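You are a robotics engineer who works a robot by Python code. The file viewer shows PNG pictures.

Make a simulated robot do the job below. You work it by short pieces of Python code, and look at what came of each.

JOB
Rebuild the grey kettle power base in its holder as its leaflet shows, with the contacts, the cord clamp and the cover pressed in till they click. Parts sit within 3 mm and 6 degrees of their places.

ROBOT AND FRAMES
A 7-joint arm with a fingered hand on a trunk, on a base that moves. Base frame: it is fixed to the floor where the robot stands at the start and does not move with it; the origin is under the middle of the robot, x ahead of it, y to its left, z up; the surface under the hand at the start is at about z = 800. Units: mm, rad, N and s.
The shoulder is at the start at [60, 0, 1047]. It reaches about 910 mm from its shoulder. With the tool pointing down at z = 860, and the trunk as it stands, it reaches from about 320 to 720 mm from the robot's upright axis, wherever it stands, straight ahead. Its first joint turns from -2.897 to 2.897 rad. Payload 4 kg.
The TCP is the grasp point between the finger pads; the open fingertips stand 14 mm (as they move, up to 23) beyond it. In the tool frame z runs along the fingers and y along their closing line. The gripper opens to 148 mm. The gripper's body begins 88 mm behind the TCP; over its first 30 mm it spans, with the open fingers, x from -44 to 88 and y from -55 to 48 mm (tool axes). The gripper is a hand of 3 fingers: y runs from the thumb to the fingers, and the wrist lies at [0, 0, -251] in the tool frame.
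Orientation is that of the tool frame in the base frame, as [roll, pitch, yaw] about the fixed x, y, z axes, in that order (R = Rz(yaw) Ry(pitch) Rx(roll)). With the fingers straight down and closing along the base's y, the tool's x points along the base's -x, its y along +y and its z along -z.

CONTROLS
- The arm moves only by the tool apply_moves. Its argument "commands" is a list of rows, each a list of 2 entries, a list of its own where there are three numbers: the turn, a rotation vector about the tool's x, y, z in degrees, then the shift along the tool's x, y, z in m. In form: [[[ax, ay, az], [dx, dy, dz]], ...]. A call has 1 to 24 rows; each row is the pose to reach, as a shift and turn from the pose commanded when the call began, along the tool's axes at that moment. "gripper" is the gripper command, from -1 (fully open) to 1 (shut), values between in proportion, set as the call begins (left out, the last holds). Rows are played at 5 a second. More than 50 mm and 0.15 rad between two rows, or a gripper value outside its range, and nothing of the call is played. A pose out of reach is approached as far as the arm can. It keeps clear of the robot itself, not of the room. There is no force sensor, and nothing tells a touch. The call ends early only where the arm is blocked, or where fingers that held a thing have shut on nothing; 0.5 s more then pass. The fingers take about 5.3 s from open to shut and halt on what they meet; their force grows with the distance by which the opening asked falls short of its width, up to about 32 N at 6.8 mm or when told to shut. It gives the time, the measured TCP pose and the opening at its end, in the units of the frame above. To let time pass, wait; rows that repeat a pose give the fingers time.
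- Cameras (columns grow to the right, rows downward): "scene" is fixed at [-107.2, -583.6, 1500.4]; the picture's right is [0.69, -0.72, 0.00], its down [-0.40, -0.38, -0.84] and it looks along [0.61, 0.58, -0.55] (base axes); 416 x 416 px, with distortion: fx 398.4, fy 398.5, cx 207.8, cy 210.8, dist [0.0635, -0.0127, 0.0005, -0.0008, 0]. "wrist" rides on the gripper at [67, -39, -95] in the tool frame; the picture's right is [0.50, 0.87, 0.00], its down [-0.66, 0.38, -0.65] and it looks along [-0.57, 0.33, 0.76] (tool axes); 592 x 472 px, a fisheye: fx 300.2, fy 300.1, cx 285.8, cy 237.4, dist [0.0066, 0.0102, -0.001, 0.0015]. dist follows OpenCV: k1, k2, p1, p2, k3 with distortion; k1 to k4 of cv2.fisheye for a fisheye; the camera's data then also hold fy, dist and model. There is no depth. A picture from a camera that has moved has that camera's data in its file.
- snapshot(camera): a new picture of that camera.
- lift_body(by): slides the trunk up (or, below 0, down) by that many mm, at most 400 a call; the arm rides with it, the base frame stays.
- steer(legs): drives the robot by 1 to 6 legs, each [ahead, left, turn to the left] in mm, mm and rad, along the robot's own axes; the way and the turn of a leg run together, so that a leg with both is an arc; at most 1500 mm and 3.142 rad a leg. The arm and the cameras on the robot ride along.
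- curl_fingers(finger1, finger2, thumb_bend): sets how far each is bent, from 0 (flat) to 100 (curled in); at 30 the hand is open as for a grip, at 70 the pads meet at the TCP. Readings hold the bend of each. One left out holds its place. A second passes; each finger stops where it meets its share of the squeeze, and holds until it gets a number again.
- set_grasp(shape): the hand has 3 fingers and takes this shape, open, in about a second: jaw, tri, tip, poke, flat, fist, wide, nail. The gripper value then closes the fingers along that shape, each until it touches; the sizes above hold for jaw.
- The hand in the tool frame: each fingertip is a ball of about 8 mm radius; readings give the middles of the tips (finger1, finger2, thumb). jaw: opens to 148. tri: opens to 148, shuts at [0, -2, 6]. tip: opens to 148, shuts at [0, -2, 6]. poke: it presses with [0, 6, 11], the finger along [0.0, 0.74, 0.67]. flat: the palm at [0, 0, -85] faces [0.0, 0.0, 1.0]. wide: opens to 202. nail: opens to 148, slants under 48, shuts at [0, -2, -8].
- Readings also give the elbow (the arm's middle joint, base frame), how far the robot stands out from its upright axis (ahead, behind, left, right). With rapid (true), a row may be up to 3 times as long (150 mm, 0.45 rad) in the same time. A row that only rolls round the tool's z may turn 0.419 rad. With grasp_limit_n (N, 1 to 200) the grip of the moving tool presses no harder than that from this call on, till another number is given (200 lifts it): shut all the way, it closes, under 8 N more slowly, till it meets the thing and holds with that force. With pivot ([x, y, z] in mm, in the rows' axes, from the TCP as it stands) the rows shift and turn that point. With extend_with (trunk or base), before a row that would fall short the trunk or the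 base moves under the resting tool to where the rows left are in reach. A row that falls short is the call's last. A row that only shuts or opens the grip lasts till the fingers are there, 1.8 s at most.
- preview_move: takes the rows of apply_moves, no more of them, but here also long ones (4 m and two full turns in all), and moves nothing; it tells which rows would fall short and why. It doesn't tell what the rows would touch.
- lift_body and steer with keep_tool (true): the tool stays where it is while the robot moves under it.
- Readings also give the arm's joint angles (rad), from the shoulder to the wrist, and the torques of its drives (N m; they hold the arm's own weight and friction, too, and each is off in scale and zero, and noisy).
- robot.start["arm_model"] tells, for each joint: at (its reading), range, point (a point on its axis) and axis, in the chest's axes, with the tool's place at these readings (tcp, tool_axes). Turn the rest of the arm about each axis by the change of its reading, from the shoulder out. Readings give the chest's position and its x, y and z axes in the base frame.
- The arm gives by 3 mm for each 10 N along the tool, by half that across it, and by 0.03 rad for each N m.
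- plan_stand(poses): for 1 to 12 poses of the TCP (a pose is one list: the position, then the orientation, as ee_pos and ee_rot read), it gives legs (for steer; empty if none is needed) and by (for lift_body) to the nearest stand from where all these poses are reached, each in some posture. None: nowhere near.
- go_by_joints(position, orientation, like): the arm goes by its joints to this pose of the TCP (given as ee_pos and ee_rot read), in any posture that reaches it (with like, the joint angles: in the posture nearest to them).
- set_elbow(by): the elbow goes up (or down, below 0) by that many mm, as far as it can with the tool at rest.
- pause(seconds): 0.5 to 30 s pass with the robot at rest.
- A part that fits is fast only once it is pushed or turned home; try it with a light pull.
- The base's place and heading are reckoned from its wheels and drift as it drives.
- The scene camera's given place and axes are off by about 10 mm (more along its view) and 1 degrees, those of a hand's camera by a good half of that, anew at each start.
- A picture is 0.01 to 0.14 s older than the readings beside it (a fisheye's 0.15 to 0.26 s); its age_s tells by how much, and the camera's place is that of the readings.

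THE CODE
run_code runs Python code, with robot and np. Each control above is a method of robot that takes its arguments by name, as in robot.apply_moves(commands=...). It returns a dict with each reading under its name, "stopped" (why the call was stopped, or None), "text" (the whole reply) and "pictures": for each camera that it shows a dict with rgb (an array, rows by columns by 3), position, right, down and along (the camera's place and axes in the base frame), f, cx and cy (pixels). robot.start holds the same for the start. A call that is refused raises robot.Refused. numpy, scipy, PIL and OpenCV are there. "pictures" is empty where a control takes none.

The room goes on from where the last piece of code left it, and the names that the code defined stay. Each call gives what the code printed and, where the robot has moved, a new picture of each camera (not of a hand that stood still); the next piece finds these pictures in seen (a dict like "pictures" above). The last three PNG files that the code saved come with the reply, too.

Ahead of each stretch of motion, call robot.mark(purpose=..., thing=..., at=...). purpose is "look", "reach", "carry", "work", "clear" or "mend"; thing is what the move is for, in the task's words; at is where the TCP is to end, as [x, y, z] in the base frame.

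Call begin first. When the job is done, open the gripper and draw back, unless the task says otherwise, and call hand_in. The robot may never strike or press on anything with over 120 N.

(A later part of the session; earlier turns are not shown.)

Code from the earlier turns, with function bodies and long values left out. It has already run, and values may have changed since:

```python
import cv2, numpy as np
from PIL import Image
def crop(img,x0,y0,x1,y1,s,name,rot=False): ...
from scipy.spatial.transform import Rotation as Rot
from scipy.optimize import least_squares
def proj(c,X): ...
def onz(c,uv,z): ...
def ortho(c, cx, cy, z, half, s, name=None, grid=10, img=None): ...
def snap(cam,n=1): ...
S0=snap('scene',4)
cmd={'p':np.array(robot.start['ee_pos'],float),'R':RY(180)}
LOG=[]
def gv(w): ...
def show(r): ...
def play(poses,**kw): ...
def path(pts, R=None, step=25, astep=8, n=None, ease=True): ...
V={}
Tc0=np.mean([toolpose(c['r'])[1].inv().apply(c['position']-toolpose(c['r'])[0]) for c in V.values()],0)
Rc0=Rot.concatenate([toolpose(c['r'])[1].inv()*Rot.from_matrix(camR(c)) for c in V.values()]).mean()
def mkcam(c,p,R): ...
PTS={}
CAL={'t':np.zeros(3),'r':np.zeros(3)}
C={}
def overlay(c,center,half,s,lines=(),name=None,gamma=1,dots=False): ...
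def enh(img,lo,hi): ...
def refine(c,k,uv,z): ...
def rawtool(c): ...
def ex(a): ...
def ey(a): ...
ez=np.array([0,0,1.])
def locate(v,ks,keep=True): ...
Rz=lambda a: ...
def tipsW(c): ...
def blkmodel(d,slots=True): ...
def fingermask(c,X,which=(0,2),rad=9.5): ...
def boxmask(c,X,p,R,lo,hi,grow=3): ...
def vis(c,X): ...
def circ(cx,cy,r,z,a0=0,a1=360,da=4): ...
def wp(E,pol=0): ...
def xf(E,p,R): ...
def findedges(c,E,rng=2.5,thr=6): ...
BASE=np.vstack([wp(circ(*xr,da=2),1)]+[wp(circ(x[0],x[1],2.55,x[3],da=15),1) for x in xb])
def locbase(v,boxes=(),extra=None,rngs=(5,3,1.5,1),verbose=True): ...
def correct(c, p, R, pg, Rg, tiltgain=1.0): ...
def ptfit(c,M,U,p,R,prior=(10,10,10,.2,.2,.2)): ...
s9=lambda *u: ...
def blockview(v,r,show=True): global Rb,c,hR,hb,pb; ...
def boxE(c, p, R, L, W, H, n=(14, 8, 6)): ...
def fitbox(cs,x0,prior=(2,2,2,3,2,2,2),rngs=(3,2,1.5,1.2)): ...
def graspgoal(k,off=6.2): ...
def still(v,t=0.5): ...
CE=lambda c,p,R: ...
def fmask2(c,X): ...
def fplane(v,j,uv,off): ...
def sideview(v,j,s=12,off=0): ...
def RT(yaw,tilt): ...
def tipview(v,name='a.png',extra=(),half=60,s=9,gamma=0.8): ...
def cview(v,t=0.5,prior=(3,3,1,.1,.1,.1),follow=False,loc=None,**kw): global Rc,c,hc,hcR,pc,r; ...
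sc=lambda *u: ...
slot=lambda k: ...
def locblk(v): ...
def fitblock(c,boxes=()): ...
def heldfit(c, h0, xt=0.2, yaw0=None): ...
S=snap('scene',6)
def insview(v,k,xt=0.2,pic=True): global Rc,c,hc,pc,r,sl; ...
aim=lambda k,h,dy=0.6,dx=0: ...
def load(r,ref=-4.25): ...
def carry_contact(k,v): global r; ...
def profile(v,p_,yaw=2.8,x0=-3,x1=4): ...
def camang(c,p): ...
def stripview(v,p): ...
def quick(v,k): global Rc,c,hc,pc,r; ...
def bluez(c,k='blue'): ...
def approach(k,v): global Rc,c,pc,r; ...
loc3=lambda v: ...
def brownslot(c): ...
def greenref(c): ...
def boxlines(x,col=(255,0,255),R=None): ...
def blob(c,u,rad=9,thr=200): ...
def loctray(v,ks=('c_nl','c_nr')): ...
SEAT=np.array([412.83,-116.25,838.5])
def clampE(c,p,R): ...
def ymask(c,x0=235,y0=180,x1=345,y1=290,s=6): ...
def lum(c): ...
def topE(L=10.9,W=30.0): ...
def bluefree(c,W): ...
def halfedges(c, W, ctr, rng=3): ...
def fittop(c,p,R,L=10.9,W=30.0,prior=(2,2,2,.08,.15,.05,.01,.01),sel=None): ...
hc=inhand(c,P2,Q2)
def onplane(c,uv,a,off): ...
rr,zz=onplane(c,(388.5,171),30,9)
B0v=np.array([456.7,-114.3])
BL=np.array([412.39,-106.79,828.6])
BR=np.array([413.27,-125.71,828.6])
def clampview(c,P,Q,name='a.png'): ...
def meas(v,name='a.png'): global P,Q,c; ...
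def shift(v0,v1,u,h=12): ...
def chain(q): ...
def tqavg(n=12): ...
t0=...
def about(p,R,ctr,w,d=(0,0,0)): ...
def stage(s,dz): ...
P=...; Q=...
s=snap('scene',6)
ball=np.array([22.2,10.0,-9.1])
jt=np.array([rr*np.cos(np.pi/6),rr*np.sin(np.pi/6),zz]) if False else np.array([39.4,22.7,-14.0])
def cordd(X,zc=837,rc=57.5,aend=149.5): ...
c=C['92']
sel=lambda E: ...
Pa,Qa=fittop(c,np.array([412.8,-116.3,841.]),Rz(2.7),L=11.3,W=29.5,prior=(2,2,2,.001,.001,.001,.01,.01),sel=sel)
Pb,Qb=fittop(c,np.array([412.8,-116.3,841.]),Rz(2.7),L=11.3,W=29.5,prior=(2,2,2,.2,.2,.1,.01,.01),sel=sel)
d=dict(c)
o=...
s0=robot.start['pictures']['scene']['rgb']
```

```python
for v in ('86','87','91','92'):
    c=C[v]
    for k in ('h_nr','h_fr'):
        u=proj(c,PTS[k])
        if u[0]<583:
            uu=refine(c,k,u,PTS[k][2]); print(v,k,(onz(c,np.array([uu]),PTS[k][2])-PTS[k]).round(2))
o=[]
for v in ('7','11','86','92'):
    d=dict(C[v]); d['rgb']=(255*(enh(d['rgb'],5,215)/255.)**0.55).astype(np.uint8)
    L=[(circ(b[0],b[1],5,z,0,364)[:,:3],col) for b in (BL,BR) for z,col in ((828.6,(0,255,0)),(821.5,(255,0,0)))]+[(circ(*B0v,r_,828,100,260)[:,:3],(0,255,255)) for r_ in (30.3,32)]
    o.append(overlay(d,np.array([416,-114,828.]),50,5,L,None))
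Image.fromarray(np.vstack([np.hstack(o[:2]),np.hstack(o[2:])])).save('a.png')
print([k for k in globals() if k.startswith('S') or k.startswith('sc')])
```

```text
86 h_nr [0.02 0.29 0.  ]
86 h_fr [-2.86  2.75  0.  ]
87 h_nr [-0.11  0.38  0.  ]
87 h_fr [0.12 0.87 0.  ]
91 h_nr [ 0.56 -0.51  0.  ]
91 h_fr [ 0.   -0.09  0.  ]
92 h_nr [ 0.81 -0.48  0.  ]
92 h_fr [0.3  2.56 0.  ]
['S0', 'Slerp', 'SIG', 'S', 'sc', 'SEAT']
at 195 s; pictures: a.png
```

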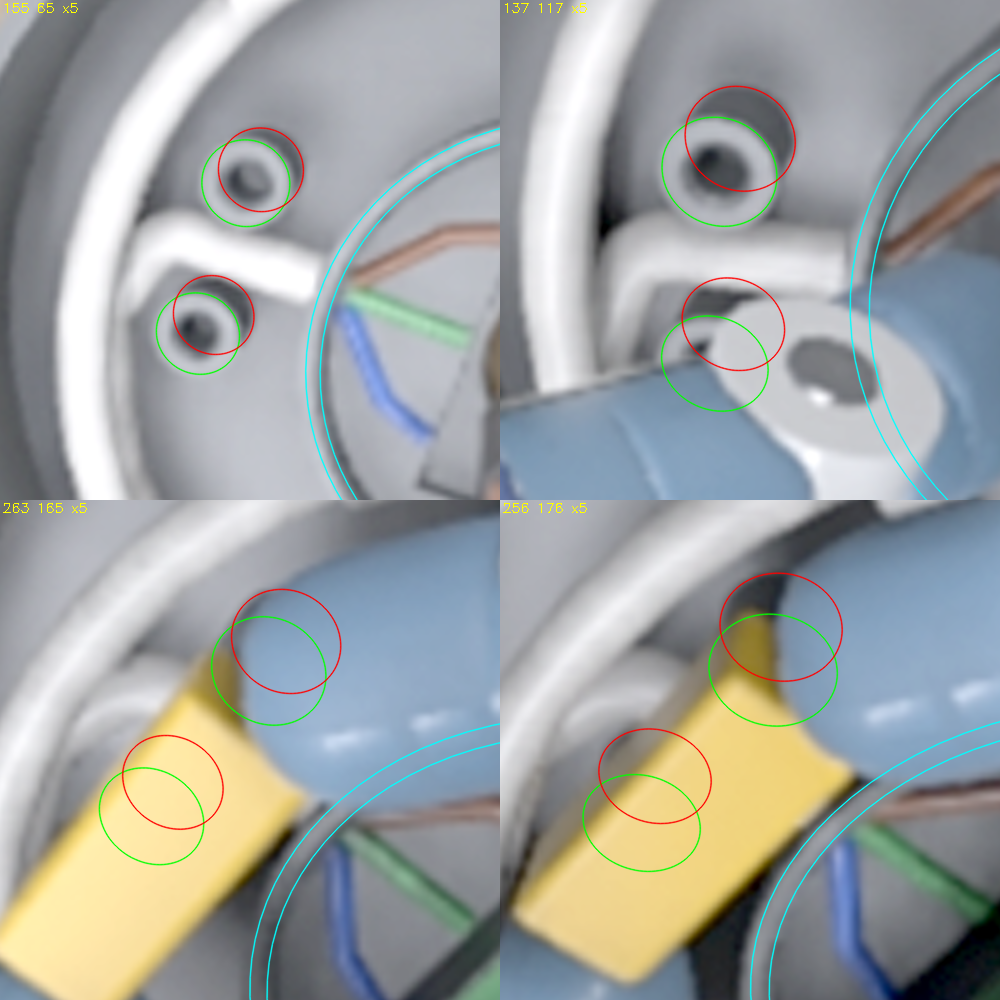

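```python
print(type(S),list(S.keys()) if isinstance(S,dict) else None, S['position'] if isinstance(S,dict) else None, S0['position'])
s=snap('scene',12); Sn=dict(S); Sn['rgb']=s['rgb']
def topline(p,col,L=11.3,W=29.5,yaw=2.): return boxlines(np.r_[p,yaw,L,W,0],col)[0]
refs=[(circ(*B0v,71,847.1,0,364)[:,:3],(0,255,255))]+[topline(np.r_[np.array([456.6,-113.7])+k*13.4*ey(2.7)[:2],841.7],(255,255,255),16,9,2.7) for k in (-1,0,1)]
d=lum(Sn); d['rgb']=enh(d['rgb'],10,220)
o=[overlay(cc,np.array([432,-116,838.]),20,12,L,None) for cc,L in ((Sn,refs),(d,[]),(d,[topline([413.6,-118.5,838.4],(255,0,0))]),(d,[topline([412.5,-116.4,841.8],(0,255,0))]))]
Image.fromarray(np.vstack([np.hstack(o[:2]),np.hstack(o[2:])])).save('a.png')
```

```text
<class 'dict'> ['position', 'right', 'down', 'along', 'f', 'cx', 'cy', 'fy', 'dist', 'model', 'age_s', 'rgb', 'rs'] [-107.2 -583.6 1500.4] [-107.2 -583.6 1500.4]
at 195 s; pictures: a.png
```

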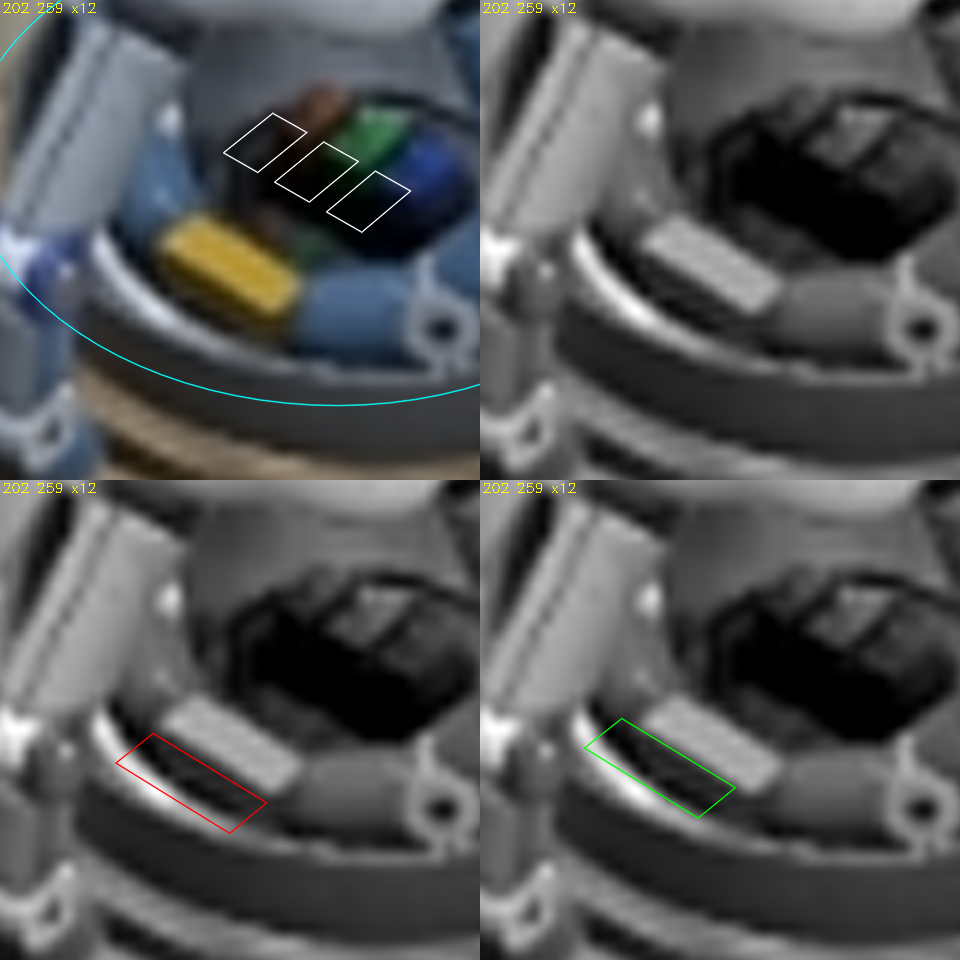

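```python
def scam(x):
    d=dict(Sn); Rr=Rot.from_rotvec(x[3:]/1000); d['position']=np.array(S['position'])+x[:3]
    for k in ('right','down','along'): d[k]=Rr.apply(S[k])
    return d
Y=lum(Sn)['rgb'][...,0]
def darkdot(u,h=2.6):
    from scipy.ndimage import gaussian_laplace
    up=cv2.resize(Y,None,fx=8,fy=8,interpolation=cv2.INTER_CUBIC); x,y=((np.array(u)+.5)*8-.5).round().astype(int)
    w=gaussian_laplace(up[y-60:y+61,x-60:x+61],8); n=int(h*8); w=w[60-n:61+n,60-n:61+n]; i,j=np.unravel_index(w.argmax(),w.shape)
    return (np.array([x+j-n,y+i-n])+.5)/8-.5
LM={k:PTS[k] for k in ('h_nl','h_nr','h_fr','c_nl','c_nr','c_fl','c_fr','t_nr','t_fr','t_nl','t_fl')}
LM['th1']=np.r_[564.95,-300.47,811]+9.5*ey(2.7); LM['th2']=np.r_[564.95,-300.47,811]-9.5*ey(2.7)
U={k:darkdot(proj(Sn,X)+[4,-3]) for k,X in LM.items()}
for it in range(2):
    f=lambda x:np.r_[((proj(scam(x),np.array(list(LM.values())))-np.array(list(U.values())))/0.2).ravel(),x[:3]/12,x[3:]/20]
    o=least_squares(f,np.zeros(6),loss='soft_l1'); SC=scam(o.x); print(o.x.round(1),(o.fun[:-6].reshape(-1,2)*0.2).round(2).tolist())
    U={k:darkdot(proj(SC,X),1.2) for k,X in LM.items()}
d=lum(SC); d['rgb']=enh(d['rgb'],10,220)
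o=[overlay(cc,np.array([432,-116,838.]),20,12,L,None) for cc,L in ((SC,refs),(d,refs),(d,[topline([413.6,-118.5,838.4],(255,0,0))]),(d,[topline([412.5,-116.4,841.8],(0,255,0))]))]
Image.fromarray(np.vstack([np.hstack(o[:2]),np.hstack(o[2:])])).save('a.png')
```

```text
[ -4.    8.8  -1.8   6.4  15.2 -11.4] [[0.04, 0.03], [0.03, -0.07], [0.1, -0.0], [-0.24, 0.13], [-0.02, 0.19], [-0.17, 0.02], [0.14, 0.1], [-0.01, 0.28], [-2.67, -1.61], [0.06, -0.04], [0.07, 0.06], [0.06, -0.17], [0.06, -0.28]]
[ -3.4   9.2  -1.6   5.8  15.7 -11.3] [[-0.01, -0.02], [-0.01, -0.08], [0.09, -0.04], [-0.25, 0.11], [-0.02, 0.18], [-0.17, -0.01], [0.15, 0.08], [-0.06, 0.21], [0.04, 0.31], [0.0, -0.15], [0.02, -0.05], [0.06, -0.19], [0.06, -0.29]]
at 195 s; pictures: a.png
```

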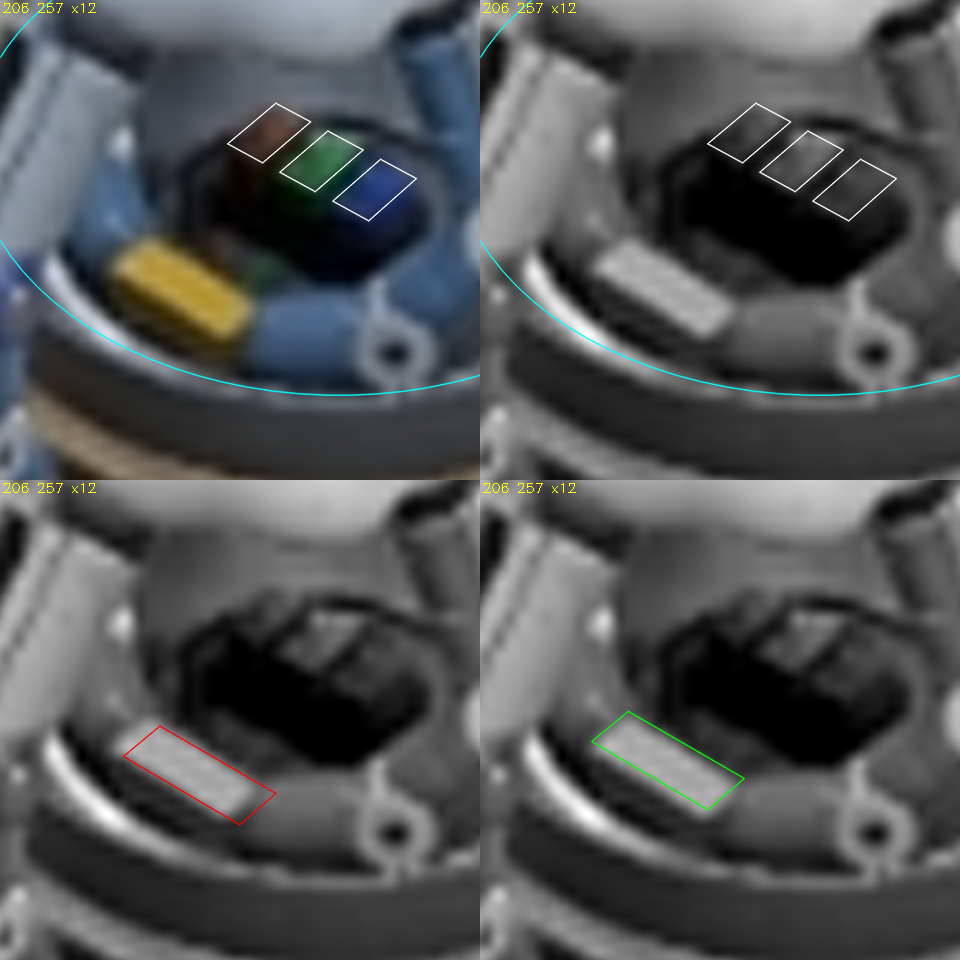

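```python
robot.mark(purpose='clear',thing='cord clamp',at=[407.,-116.5,853.])
p0,R0=cmd['p'].copy(),cmd['R']
w=2.0*ex(2.7)-2.0*ez
r=play([about(p0,R0,[415,-117,839],w*s,[0.5*s,-0.2*s,dz]) for s,dz in ((0.4,1.2),(0.8,2.4),(1,3.3))],gripper=gv(41),grasp_limit_n=3)
def gap(r): return r['fingertips'][0][0]-r['fingertips'][1][0]
for i in range(3):
    if gap(r)>46.5: break
    r=robot.pause(seconds=0.5); show(r)
if gap(r)>46.5:
    p0=cmd['p'].copy()
    r=play(path([p0+[0,0,12],[407,-116.6,853]],RT(92.7,11),n=4))
    r=still('93'); c=locbase('93')
    P,Q=fittop(c,np.array([412.8,-116.5,840.]),Rz(2.7),L=11.3,W=29.5,prior=(2,2,2,.1,.1,.1,.01,.01))
    clampview(c,P,Q)
```

```text
t 196.3 pos [404.9, -116.0, 830.9] cmd [ 404.9 -116.2  832.2] rot [-168.74   -1.66   94.08] w 44.0 bend [65.0, 64.0, 51.0] stopped None
   tips [[23.2, 14.3, -8.6], [-23.7, 14.4, -9.5], [-0.5, -31.0, -7.5]] tq [-0.85, -13.18, 0.49, -4.07, -0.08, 0.28, -0.01]
t 197.8 pos [406.6, -118.5, 852.8] cmd [ 407.  -116.6  853. ] rot [-1.6885e+02 -6.0000e-02  9.2590e+01] w 40.0 bend [63.0, 63.0, 53.0] stopped None
   tips [[25.0, 14.2, -7.6], [-24.3, 14.4, -7.5], [-0.7, -28.0, -8.0]] tq [-0.09, -12.15, 0.17, -4.38, -0.04, 0.29, -0.1]
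t 198.3 pos [406.4, -118.4, 852.8] cmd [ 407.  -116.6  853. ] rot [-1.6885e+02  6.0000e-02  9.2700e+01] w 40.3 bend [63.0, 63.0, 52.0] stopped None
   tips [[25.0, 14.2, -7.6], [-24.3, 14.4, -7.5], [-0.7, -28.0, -8.0]] tq [-0.54, -12.36, 0.55, -4.13, -0.05, 0.28, -0.07]
view 93 tool [ 406.29 -117.29  850.25] [-1.6861e+02 -4.0000e-02  9.2720e+01] tp-cmd [-0.71 -0.69 -2.75] d [-0.4  0.7 -2.3  2.   4.3  0.2] n 101 rms 0.31
top [ 413.25 -116.55  839.43] [0.3  2.01 0.74] LW 11.3 29.5 sd [0.1  0.25 0.45] [0.38 0.67 0.14] 96 rms 0.27
at 198 s; pictures: scene, wrist, a.png
```

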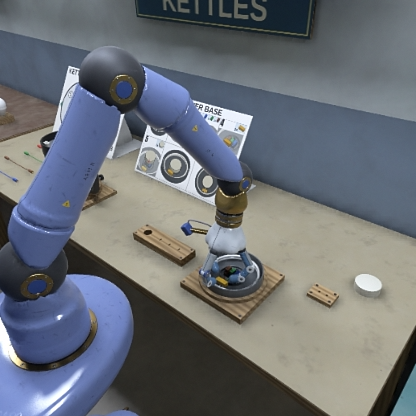

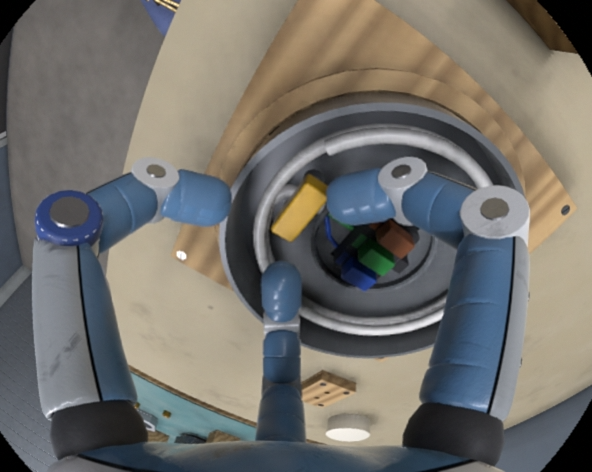

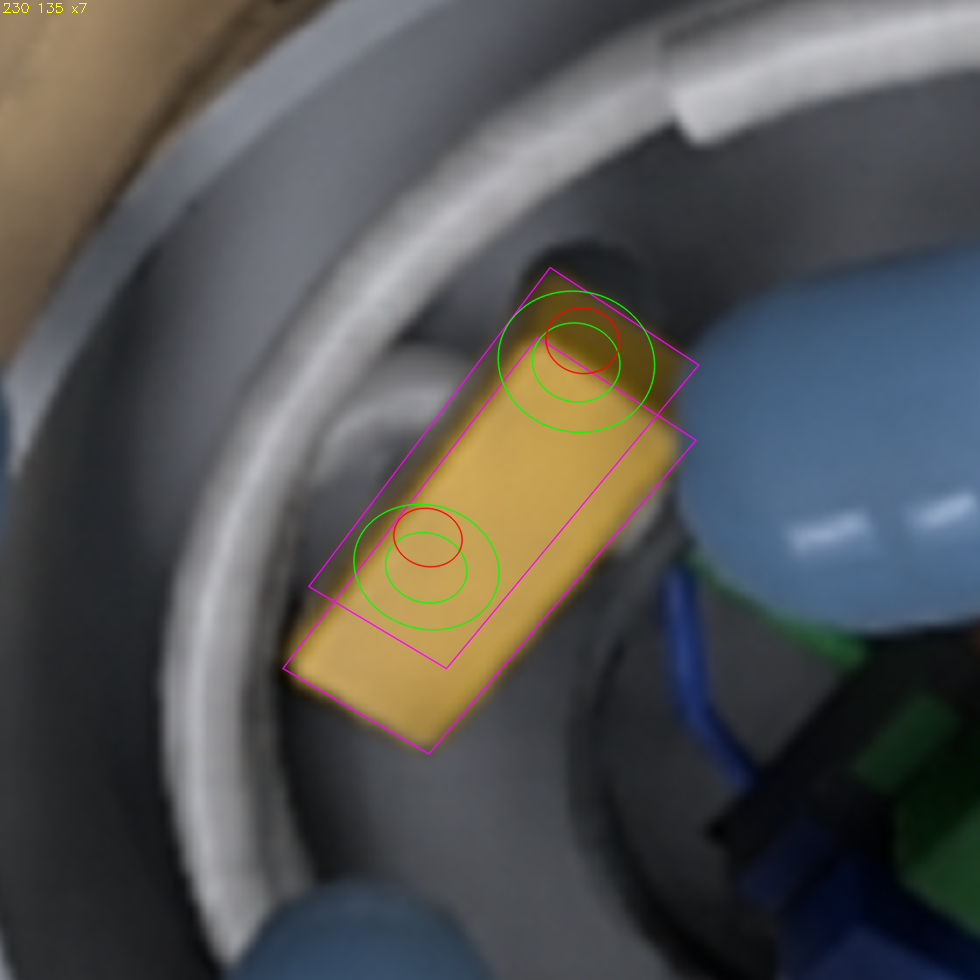

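```python
cb=C['93']
c=locate('93',['h_nr','h_fr'],keep=False)
P,Q=fittop(c,np.array([412.8,-116.5,840.]),Rz(2.7),L=11.3,W=29.5,prior=(2,2,2,.1,.1,.1,.01,.01))
d=dict(c); d['rgb']=(255*(enh(c['rgb'],5,215)/255.)**0.55).astype(np.uint8)
def baselines(): return [(circ(b[0],b[1],5,821.5,0,364)[:,:3],(255,0,0)) for b in (BL,)]+[(circ(*B0v,r_,z,0,364)[:,:3],(0,255,255)) for r_,z in ((30.3,828),(32,828),(71,847.1),(74,847.1))]
overlay(d,(370,230),165,3,baselines()+refs[1:]+boxlines(np.r_[SEAT,2.7,11.3,29.5,9.75])[:1],'a.png')
SC['rgb']=snap('scene',12)['rgb']; d=lum(SC); d['rgb']=enh(d['rgb'],10,220)
o=[overlay(cc,np.array([422,-116,838.]),20,12,L,None) for cc,L in ((SC,[]),(d,refs+[topline(P,(255,0,0),yaw=0.8)]),(d,[]),(d,[topline(SEAT,(0,255,0),yaw=2.7)]))]
Image.fromarray(np.vstack([np.hstack(o[:2]),np.hstack(o[2:])])).save('b.png')
print(BASE.shape)
```

```text
view 93 tool [ 407.23 -118.64  851.88] [-1.6902e+02  7.0000e-02  9.2500e+01] tp-cmd [ 0.23 -2.04 -1.12] d [ 0.6 -0.7 -0.7  0.5 -3.  -3.6] {'h_nr': 2.75, 'h_fr': 0.31}
top [ 414.28 -117.98  841.02] [0.11 1.66 0.53] LW 11.3 29.5 sd [0.1  0.24 0.43] [0.36 0.67 0.14] 95 rms 0.25
(228, 7)
at 198 s; pictures: a.png, b.png
```

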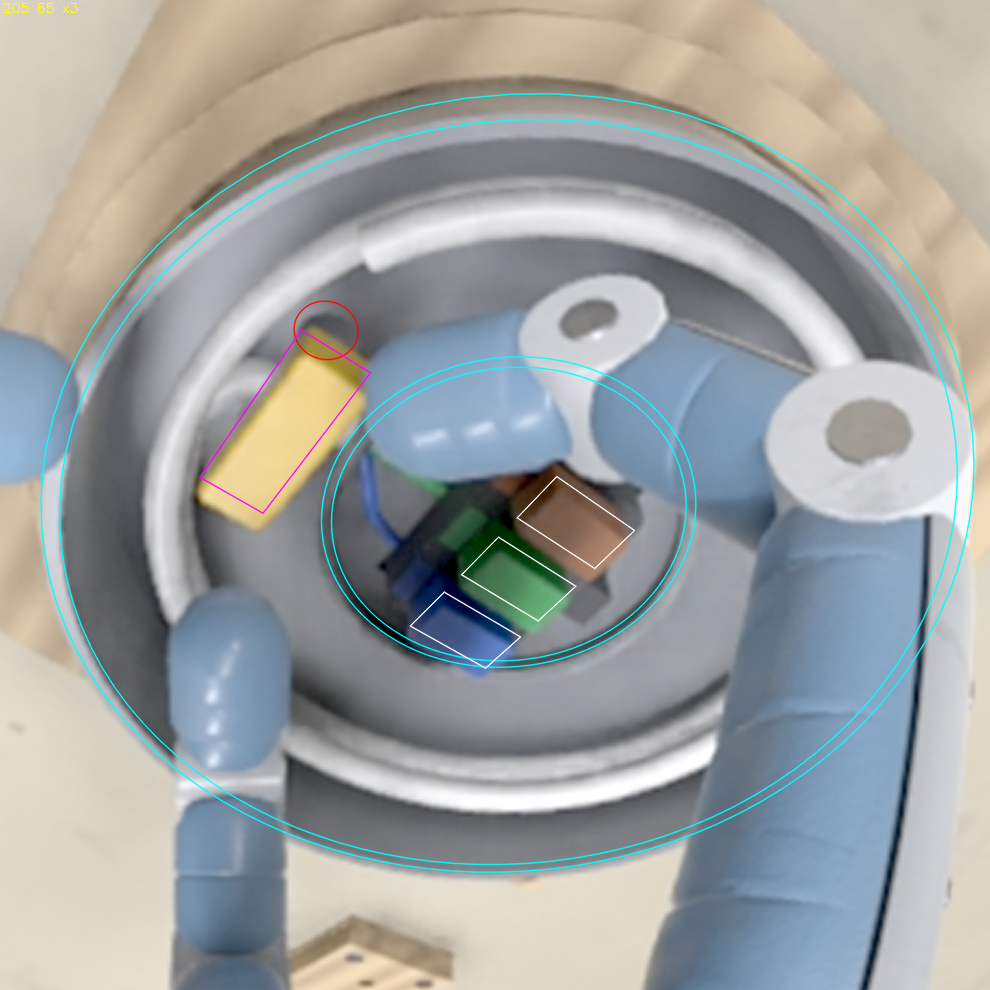

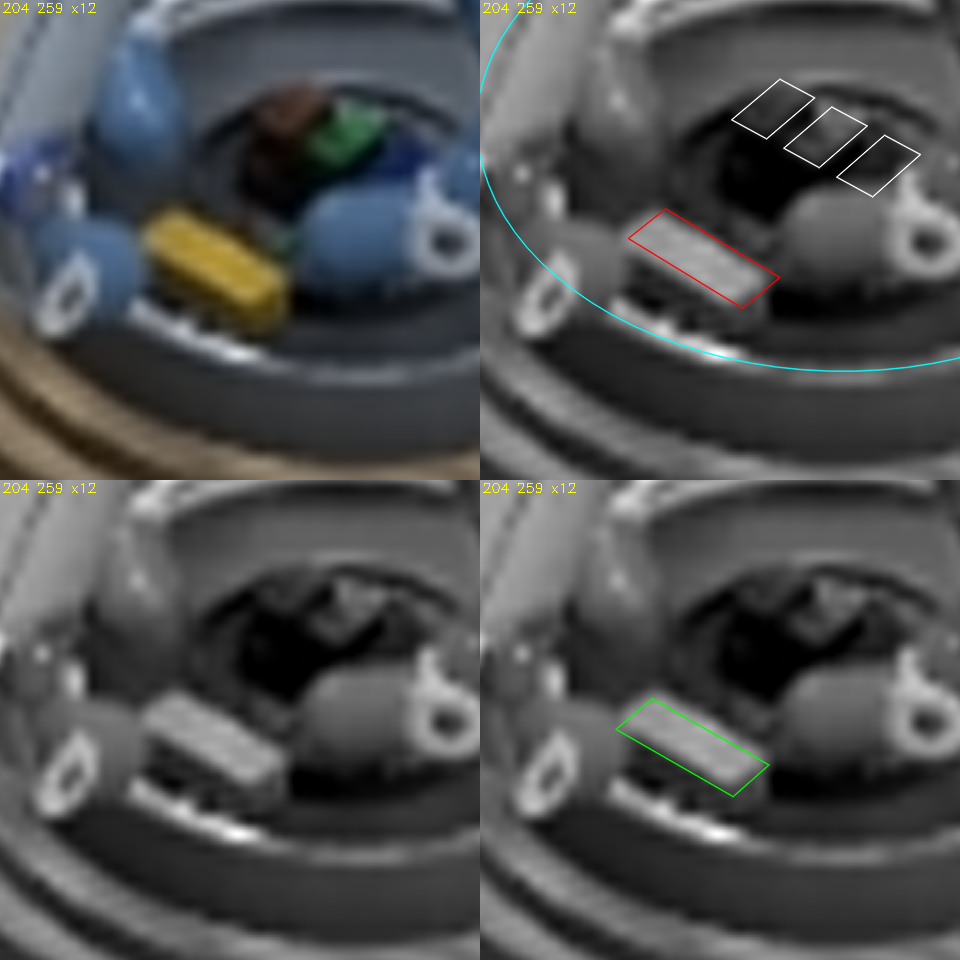

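```python
def screw(c,k,half=9):
    X=PTS[k]; s=8; o=ortho(c,X[0],X[1],X[2],half,s,None,0).astype(np.float32); Yy=o@np.array([.299,.587,.114],np.float32)
    gx=cv2.Sobel(cv2.GaussianBlur(Yy,(0,0),2),cv2.CV_32F,1,0); gy=cv2.Sobel(cv2.GaussianBlur(Yy,(0,0),2),cv2.CV_32F,0,1); best=None
    for rad in (3.4,3.7,4.0,4.3):
        n=int(5*s); yy,xx=np.mgrid[-n:n+1,-n:n+1].astype(np.float32); rr=np.hypot(xx,yy)+1e-6; w=np.exp(-0.5*((rr-rad*s)/1.5)**2); w/=w.sum()
        sq=lambda g:np.sign(g)*np.sqrt(abs(g))
        R_=abs(cv2.filter2D(sq(gx),-1,w*xx/rr)+cv2.filter2D(sq(gy),-1,w*yy/rr)); i,j=np.unravel_index(R_.argmax(),R_.shape)
        if best is None or R_.max()>best[0]: best=(R_.max(),rad,X+[half-(i+.5)/s,half-(j+.5)/s,0])
    return proj(c,best[2]),best[2]-X,best[1]
C['93']=cb
for v in ('86','87','88','90','91','92','93'):
    print(v,[(k,)+tuple(np.round(a,2) for a in screw(C[v],k)[1:]) for k in ('h_nr','h_fl','h_nl','h_fr') if 8<proj(C[v],PTS[k])[0]<585 and 5<proj(C[v],PTS[k])[1]<330])
c=cb; d=dict(c); d['rgb']=(255*(enh(c['rgb'],5,215)/255.)**0.55).astype(np.uint8)
overlay(d,(370,230),165,3,baselines()+refs[1:]+boxlines(np.r_[SEAT,2.7,11.3,29.5,9.75])[:1],'a.png');
print({k:proj(c,PTS[k]).round(0) for k in ('h_nr','h_fl','h_nl','h_fr')})
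```

```text
86 [('h_nr', array([0.06, 0.19, 0.  ]), np.float64(3.7))]
87 [('h_nr', array([-0.19,  0.44,  0.  ]), np.float64(3.7))]
88 [('h_nr', array([ 0.69, -0.44,  0.  ]), np.float64(3.7))]
90 [('h_nr', array([ 0.56, -0.69,  0.  ]), np.float64(3.7))]
91 [('h_nr', array([ 0.44, -0.56,  0.  ]), np.float64(3.7)), ('h_fl', array([-0.06, -0.31,  0.  ]), np.float64(3.4))]
92 [('h_nr', array([ 0.69, -0.56,  0.  ]), np.float64(3.7)), ('h_fl', array([ 0.44, -0.19,  0.  ]), np.float64(3.4))]
93 [('h_nr', array([-0.19,  0.69,  0.  ]), np.float64(3.7)), ('h_fl', array([-2.69, -0.44,  0.  ]), np.float64(3.4))]
{'h_nr': array([181., 256.]), 'h_fl': array([567., 212.]), 'h_nl': array([327., -13.]), 'h_fr': array([381., 358.])}
at 198 s; pictures: a.png
```

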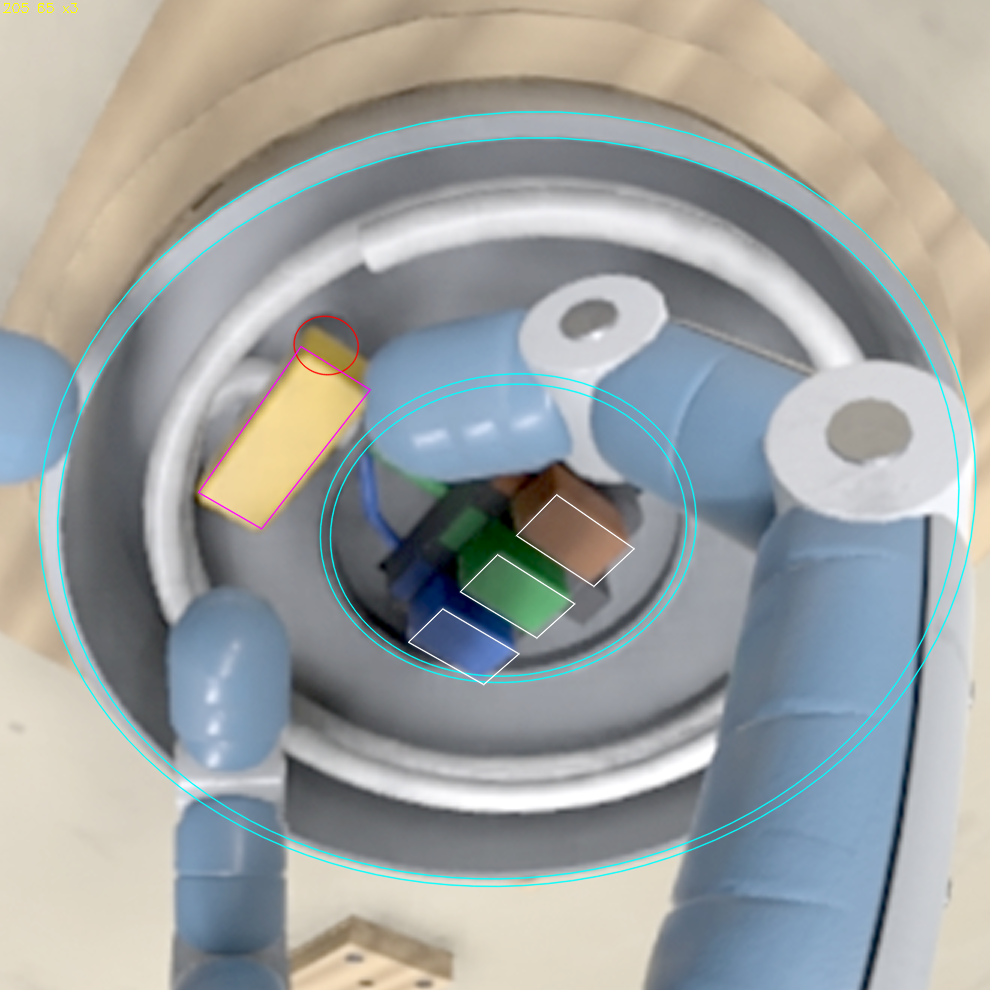

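```python
def locboth(v,ks=('h_nr','h_fl'),rngs=(2,1.5,1),E=None,occ=None):
    p0,R0=rawtool(V[v]); E=BASE[:180] if E is None else E
    def cam(x):
        p=p0+x[:3];R=Rot.from_rotvec(x[3:]/1000)*R0
        c=mkcam(V[v],p+R.apply(Tc0+CAL['t']),R*Rc0*Rot.from_rotvec(CAL['r']/1000)); c['tp']=p;c['tR']=R;c['box']=[]; return c
    x=np.zeros(6); ks=[k for k in ks if 8<proj(cam(x),PTS[k])[0]<585 and 6<proj(cam(x),PTS[k])[1]<420]
    X=np.array([PTS[k] for k in ks]); U=np.array([screw(cam(x),k)[0] for k in ks])
    g=lambda x:np.r_[((proj(cam(x),X)-U)/0.2).ravel(),x[:3]/0.8,x[3:]/2]
    x=least_squares(g,x).x
    for rng in rngs:
        c=cam(x); q,n,ok=findedges(c,E,rng,15); ok&=fingermask(c,E[:,:3],(0,1,2))
        if occ is not None: ok&=occ(c,E[:,:3])
        def f(x):
            e=((proj(cam(x),E[ok,:3])-q[ok])*n[ok]).sum(1)/0.5
            return np.r_[e/(1+(e/rng)**2)**.4,g(x)]
        o=least_squares(f,x);x=o.x
    C[v]=c=cam(x)
    print('view',v,'tool',c['tp'].round(2),c['tR'].as_euler('xyz',degrees=True).round(2),'tp-cmd',(c['tp']-V[v]['cmd']['p']).round(2),'d',x.round(1),'n',ok.sum(),'rms',(0.5*np.sqrt(np.mean(o.fun[:ok.sum()]**2))).round(2),'screws',np.linalg.norm(proj(c,X)-U,axis=1).round(2))
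    return c
c=locboth('93')
P,Q=fittop(c,np.array([412.8,-116.5,840.]),Rz(2.7),L=11.3,W=29.5,prior=(2,2,2,.1,.1,.1,.01,.01))
fittop(c,np.array([412.8,-116.5,838.6]),Rz(2.7),L=11.3,W=29.5,prior=(2,2,.01,.001,.001,.1,1,1))
d=dict(c); d['rgb']=(255*(enh(c['rgb'],5,215)/255.)**0.55).astype(np.uint8)
overlay(d,(370,230),165,3,baselines()+refs[1:]+boxlines(np.r_[SEAT,2.7,11.3,29.5,9.75])[:1],'a.png');
```

```text
view 93 tool [ 406.23 -117.1   851.41] [-1.6894e+02 -7.0000e-02  9.2690e+01] tp-cmd [-0.77 -0.5  -1.59] d [-0.5  0.9 -1.1  2.7 -1.5 -0.4] n 103 rms 0.16 screws [0.38 0.28]
top [ 413.26 -116.41  840.51] [0.25 1.46 0.78] LW 11.3 29.5 sd [0.1  0.25 0.44] [0.38 0.68 0.14] 96 rms 0.26
top [ 413.7  -117.52  838.6 ] [0.   0.   0.81] LW 11.42 29.92 sd [0.02 0.02 0.01] [0.06 0.06 0.13] 96 rms 0.26
at 198 s; pictures: a.png
```

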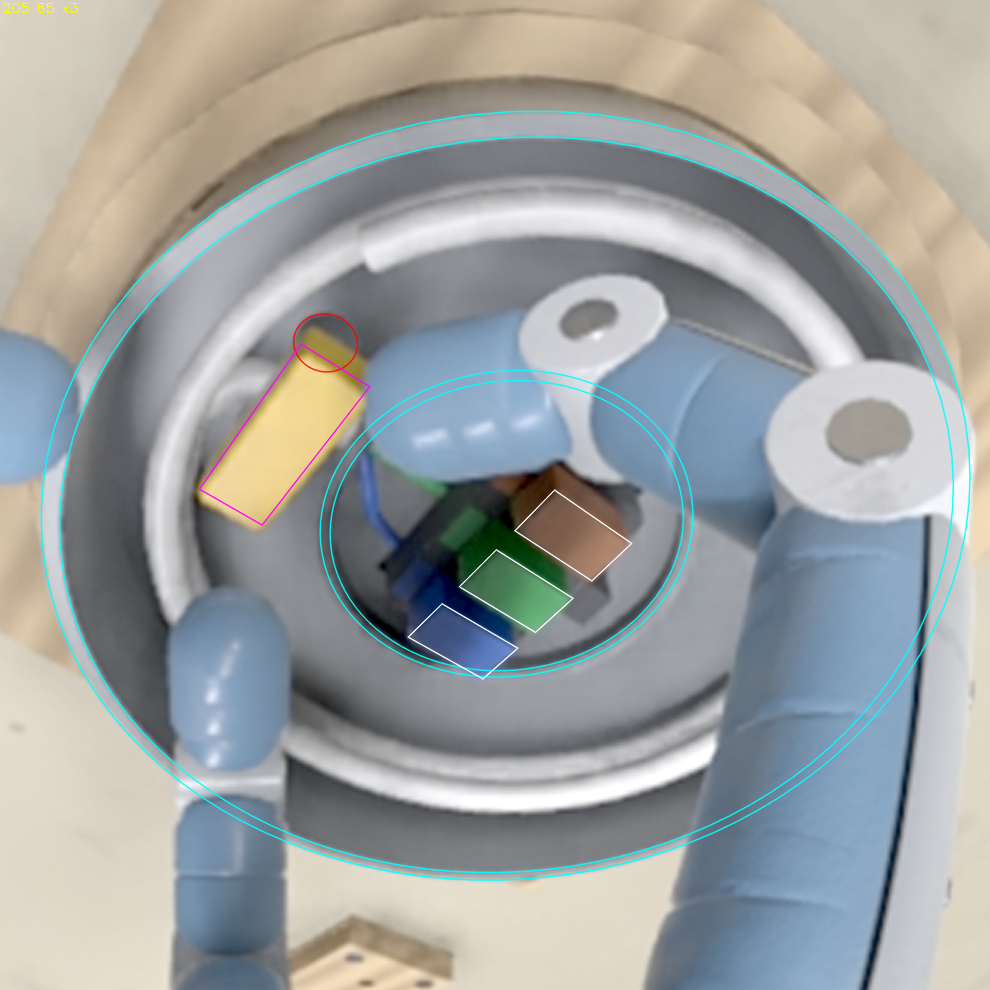

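```python
seenk=set()
for nm,rr_ in [(v,V[v].get('r')) for v in V]+[('L%d'%i,l[1]) for i,l in enumerate(LOG)]:
    if rr_ is None or 'fingertips' not in rr_: continue
    key=(rr_.get('shape'),round(rr_['grip_width']/5))
    if key in seenk: continue
    seenk.add(key); print(nm,rr_.get('shape'),rr_['grip_width'],rr_['bend'],rr_['fingertips'])
```

```text
0 jaw 147.7 [30.0, 30.0, 30.0] [[71.3, 41.2, 6.3], [-71.0, 41.1, 5.8], [-0.2, -82.5, 6.4]]
1 jaw 107.2 [40.0, 40.0, 41.0] [[54.6, 31.5, 6.4], [-53.2, 31.2, 6.5], [-0.2, -63.4, 6.4]]
2 jaw 65.8 [52.0, 52.0, 52.0] [[35.1, 19.7, 7.0], [-35.5, 19.6, 5.8], [0.3, -41.6, 6.6]]
3 jaw 53.4 [56.0, 56.0, 56.0] [[29.8, 17.4, 6.3], [-29.9, 16.5, 6.3], [0.0, -35.3, 5.9]]
5 jaw 34.4 [64.0, 63.0, 60.0] [[16.7, 12.3, 4.3], [-18.1, 12.3, 4.3], [0.4, -23.9, 5.1]]
6 jaw 32.4 [63.0, 63.0, 61.0] [[17.5, 10.7, 4.6], [-17.8, 11.0, 4.5], [0.3, -24.9, 6.1]]
13 jaw 43.0 [59.0, 59.0, 58.0] [[25.1, 13.5, 4.9], [-23.9, 13.4, 5.7], [-0.5, -27.7, 4.7]]
15 fingers 18.8 [62.0, 62.0, 67.0] [[18.6, 11.0, 5.5], [-20.2, 12.5, 6.3], [0.7, -16.2, 8.5]]
16 fingers 13.8 [62.0, 62.0, 69.0] [[18.6, 11.0, 5.5], [-20.2, 12.5, 6.3], [0.1, -9.3, 7.1]]
18 fingers 8.4 [63.0, 63.0, 72.0] [[19.0, 9.7, 5.8], [-17.5, 10.1, 5.6], [0.5, -4.1, 4.3]]
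24 nail 34.3 [66.0, 66.0, 54.0] [[20.4, 12.0, -8.3], [-20.3, 11.8, -7.9], [-0.4, -25.3, -7.6]]
25 nail 27.0 [68.0, 68.0, 56.0] [[18.9, 10.2, -8.1], [-19.4, 10.8, -8.2], [0.1, -21.1, -9.6]]
27 nail 17.4 [72.0, 72.0, 60.0] [[14.8, 5.4, -8.8], [-15.7, 5.9, -9.9], [0.6, -12.3, -12.1]]
35 nail 17.9 [73.0, 73.0, 60.0] [[15.0, 3.3, -11.3], [-14.7, 2.6, -10.9], [0.6, -12.3, -12.1]]
38 nail 28.4 [67.0, 68.0, 56.0] [[19.4, 11.0, -8.4], [-19.6, 11.1, -8.3], [-0.2, -22.6, -8.1]]
70 nail 0.3 [74.0, 74.0, 64.0] [[6.7, 3.0, -5.7], [-7.6, 3.4, -6.9], [0.3, -8.2, -7.5]]
80 nail 42.6 [62.0, 62.0, 51.0] [[26.4, 15.2, -7.5], [-26.4, 14.6, -7.5], [0.9, -30.1, -7.4]]
82 fingers 45.3 [67.0, 67.0, 38.0] [[22.2, 10.6, -9.1], [-20.8, 10.4, -9.0], [0.2, -44.8, 0.5]]
85 fingers 49.6 [66.0, 68.0, 39.0] [[22.2, 10.6, -9.1], [-20.9, 8.6, -9.2], [0.0, -50.1, -1.0]]
93 nail 40.3 [63.0, 63.0, 52.0] [[25.0, 14.2, -7.6], [-24.3, 14.4, -7.5], [-0.7, -28.0, -8.0]]
L79 nail 12.5 [70.0, 70.0, 60.0] [[14.8, 7.8, -6.4], [-14.2, 8.1, -6.6], [-0.2, -15.9, -5.5]]
at 198 s; pictures: none, as the robot has not moved
```

```python
robot.mark(purpose='work',thing='cord clamp',at=[407.,-115.8,840.])
Rp=RT(92.7,20); pp=np.array([406.7,-115.6,850.0])
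r=play(path([pp],Rp,n=8),gripper=1,grasp_limit_n=15)
print('load',load(r))
r=play([(pp+[0,0,-z],Rp) for z in (2,3.8,5.3,6.6)])
r=still('94'); c=locboth('94'); print('load',load(r),[t.round(1) for t in tipsW(c)])
overlay(c,SEAT,70,7,boxlines(np.r_[P,0.8,11.3,29.5,9.75])[:1]+boxlines(np.r_[SEAT,2.7,11.3,29.5,9.75],(0,255,0))[:1],'a.png',gamma=.8);
```

```text
t 200.4 pos [406.3, -116.6, 847.3] cmd [ 406.7 -115.6  850. ] rot [-1.602e+02 -1.100e-01  9.265e+01] w 0.0 bend [74.0, 74.0, 64.0] stopped None
   tips [[6.9, 3.4, -6.2], [-6.5, 3.5, -6.4], [-0.6, -7.1, -6.9]] tq [-0.18, -14.27, 0.37, -3.84, -0.07, 0.36, -0.05]
load 1.3666666666666671
t 201.4 pos [407.8, -116.1, 845.5] cmd [ 406.7 -115.6  843.4] rot [-160.26    0.     92.59] w 0.0 bend [74.0, 74.0, 64.0] stopped None
   tips [[7.6, 2.3, -7.2], [-5.9, 3.1, -6.4], [0.2, -8.1, -7.3]] tq [0.64, -10.45, -0.38, -2.41, -0.29, 0.01, -0.07]
t 201.9 pos [407.9, -116.1, 845.4] cmd [ 406.7 -115.6  843.4] rot [-160.37    0.     92.59] w 0.0 bend [74.0, 74.0, 64.0] stopped None
   tips [[7.6, 2.3, -7.2], [-5.9, 3.1, -6.4], [-0.1, -8.0, -8.2]] tq [0.27, -11.41, -0.12, -2.57, -0.31, 0.06, -0.04]
view 94 tool [ 407.34 -115.73  843.79] [-1.6041e+02 -8.0000e-02  9.2790e+01] tp-cmd [ 0.64 -0.13  0.39] d [-0.4  0.1 -1.3  0.9 -1.2  2.9] n 105 rms 0.13 screws [0.44]
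load 5.6000000000000005 [array([ 411.6, -107.9,  849.8]), array([ 412.7, -121.4,  848.8]), array([ 402.6, -116.1,  854.2])]
at 202 s; pictures: scene, wrist, a.png
```

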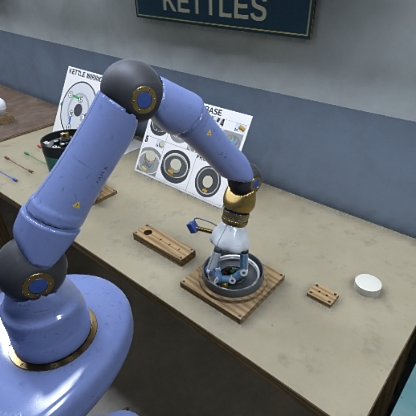

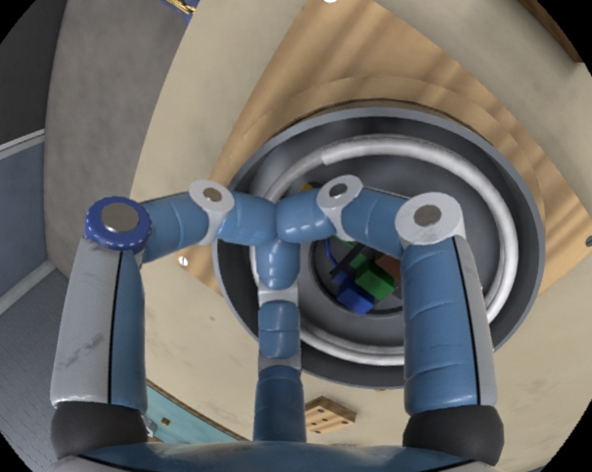

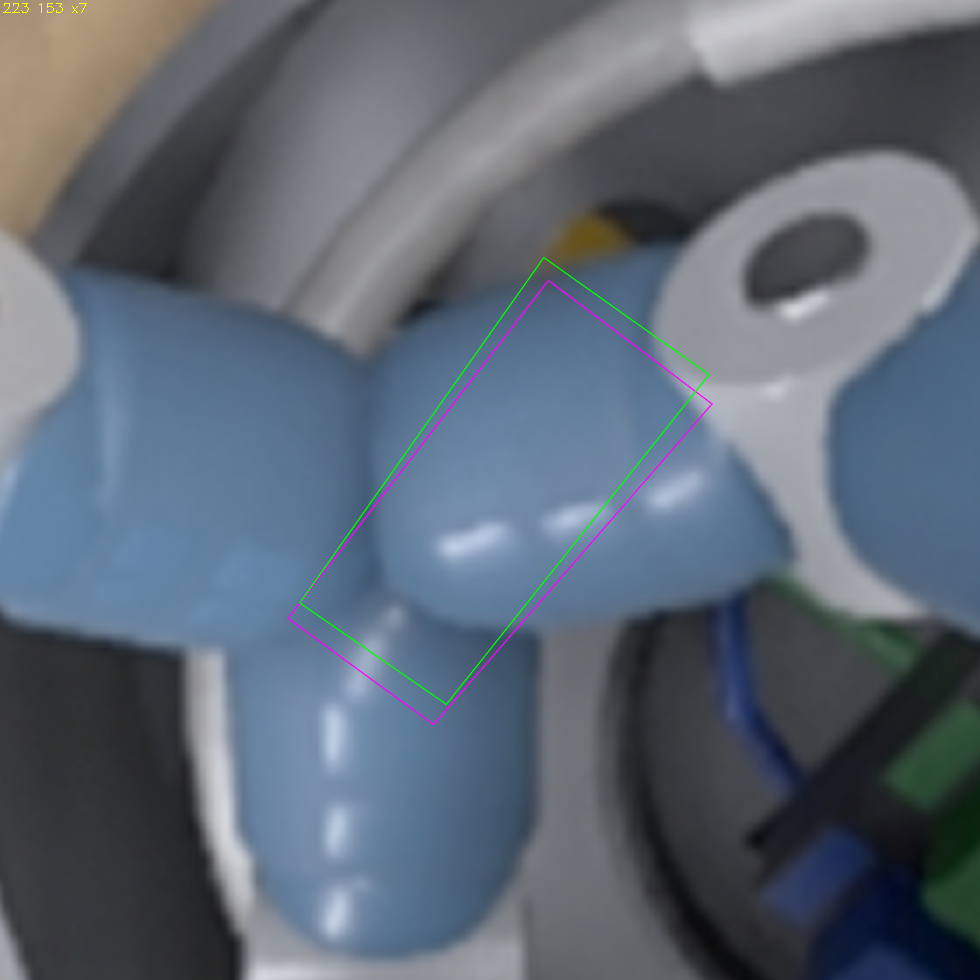

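```python
p0=cmd['p'].copy()
r=play([(p0+np.array([-1.5,0.2,-4.8])*s,Rp) for s in (0.35,0.7,1)])
r=still('95'); c=locboth('95'); print('load',load(r),[t.round(1) for t in tipsW(c)])
def corners(vs,name='a.png'):
    o=[]
    for v in vs:
        d=dict(C[v]); d['rgb']=(255*(enh(d['rgb'],5,215)/255.)**0.6).astype(np.uint8)
        o.append(ortho(d,409,-102,828.7,12,14,None,5))
    Image.fromarray(np.hstack(o)).save(name)
corners(('93','94','95'))
```

```text
t 202.8 pos [406.9, -114.6, 843.5] cmd [ 405.2 -115.4  838.6] rot [-1.6054e+02 -6.0000e-02  9.2700e+01] w 0.0 bend [75.0, 75.0, 63.0] stopped None
   tips [[6.3, 2.4, -7.5], [-6.1, 2.0, -8.4], [0.5, -8.7, -8.8]] tq [0.54, -8.02, -0.12, -0.26, -0.1, -0.21, -0.08]
t 203.3 pos [406.7, -114.9, 843.3] cmd [ 405.2 -115.4  838.6] rot [-1.6054e+02 -6.0000e-02  9.2700e+01] w 0.1 bend [75.0, 75.0, 63.0] stopped None
   tips [[7.0, 2.4, -8.0], [-6.1, 2.0, -8.4], [0.5, -8.7, -8.8]] tq [-0.03, -7.99, 0.02, -0.52, -0.01, -0.14, -0.05]
view 95 tool [ 407.19 -116.14  842.26] [-1.6067e+02 -1.0000e-01  9.2830e+01] tp-cmd [ 1.99 -0.74  3.66] d [-0.1 -1.2 -1.1  1.2 -1.6  1.8] n 105 rms 0.15 screws [0.49]
load 12.433333333333334 [array([ 411.7, -108.9,  849. ]), array([ 412.1, -122. ,  849.5]), array([ 401.9, -115.9,  853.4])]
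at 203 s; pictures: scene, wrist, a.png
```

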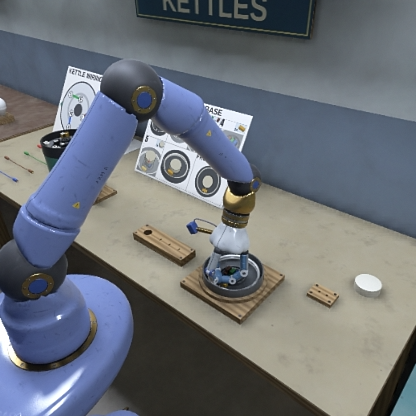

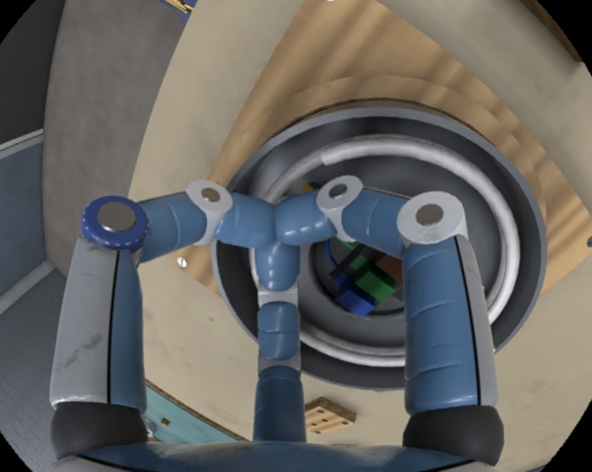

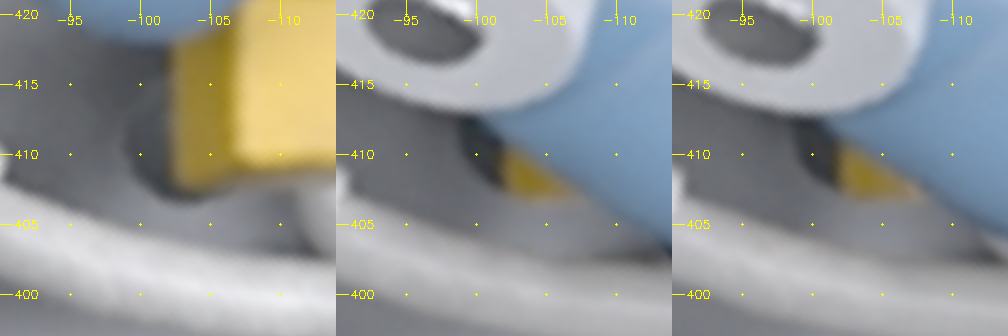

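```python
def force(r,t0,X):
    Pp,A,T=chain(r['joint angles']); sg=np.array([.2,.3,.15,.15,.05,.05,.03])
    J=np.array([np.cross(A[i],(np.array(X)-Pp[i])/1000) for i in range(7)])
    return np.linalg.lstsq(-J/sg[:,None],(np.array(r['joint torques'])-t0)/sg,rcond=None)[0].round(1)
tf=np.array([-0.35,-14.2,0.4,-4.05,-0.07,0.4,-0.06])
print(force(V['94']['r'],tf,SEAT),force(V['95']['r'],tf,SEAT))
p0=cmd['p'].copy()
r=play([(p0+np.array([-0.2,0,-4.5])*s,Rp) for s in (0.35,0.7,1)])
r=still('96'); c=locboth('96'); print('F',force(r,tf,SEAT),[t.round(1) for t in tipsW(c)])
corners(('94','95','96'))
```

```text
[1.1 1.3 7.1] [ 2.6  0.3 15.2]
t 204.1 pos [407.3, -116.0, 841.8] cmd [ 405.  -115.4  834.1] rot [-1.6043e+02 -6.0000e-02  9.2650e+01] w 3.5 bend [75.0, 75.0, 62.0] stopped None
   tips [[6.6, 2.1, -8.3], [-5.5, 1.4, -10.3], [-0.3, -8.6, -9.8]] tq [0.41, -5.54, -0.23, 0.65, -0.17, -0.77, -0.06]
t 204.6 pos [407.3, -116.0, 841.8] cmd [ 405.  -115.4  834.1] rot [-160.54    0.     92.7 ] w 3.5 bend [75.0, 75.0, 62.0] stopped None
   tips [[6.6, 2.1, -8.3], [-5.5, 1.4, -10.3], [-0.3, -8.6, -9.8]] tq [0.39, -5.58, -0.32, 0.53, -0.21, -0.7, -0.06]
view 96 tool [ 407.24 -116.02  841.01] [-1.6051e+02 -1.0000e-01  9.2820e+01] tp-cmd [ 2.24 -0.62  6.91] d [-0.1 -0.3 -0.9  1.6 -0.5  1.7] n 104 rms 0.14 screws [0.41]
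F [ 2.9  1.5 22.1] [array([ 411.7, -109.2,  848.1]), array([ 412.3, -121.3,  850.2]), array([ 402.4, -116.6,  853.1])]
at 205 s; pictures: scene, wrist, a.png
```

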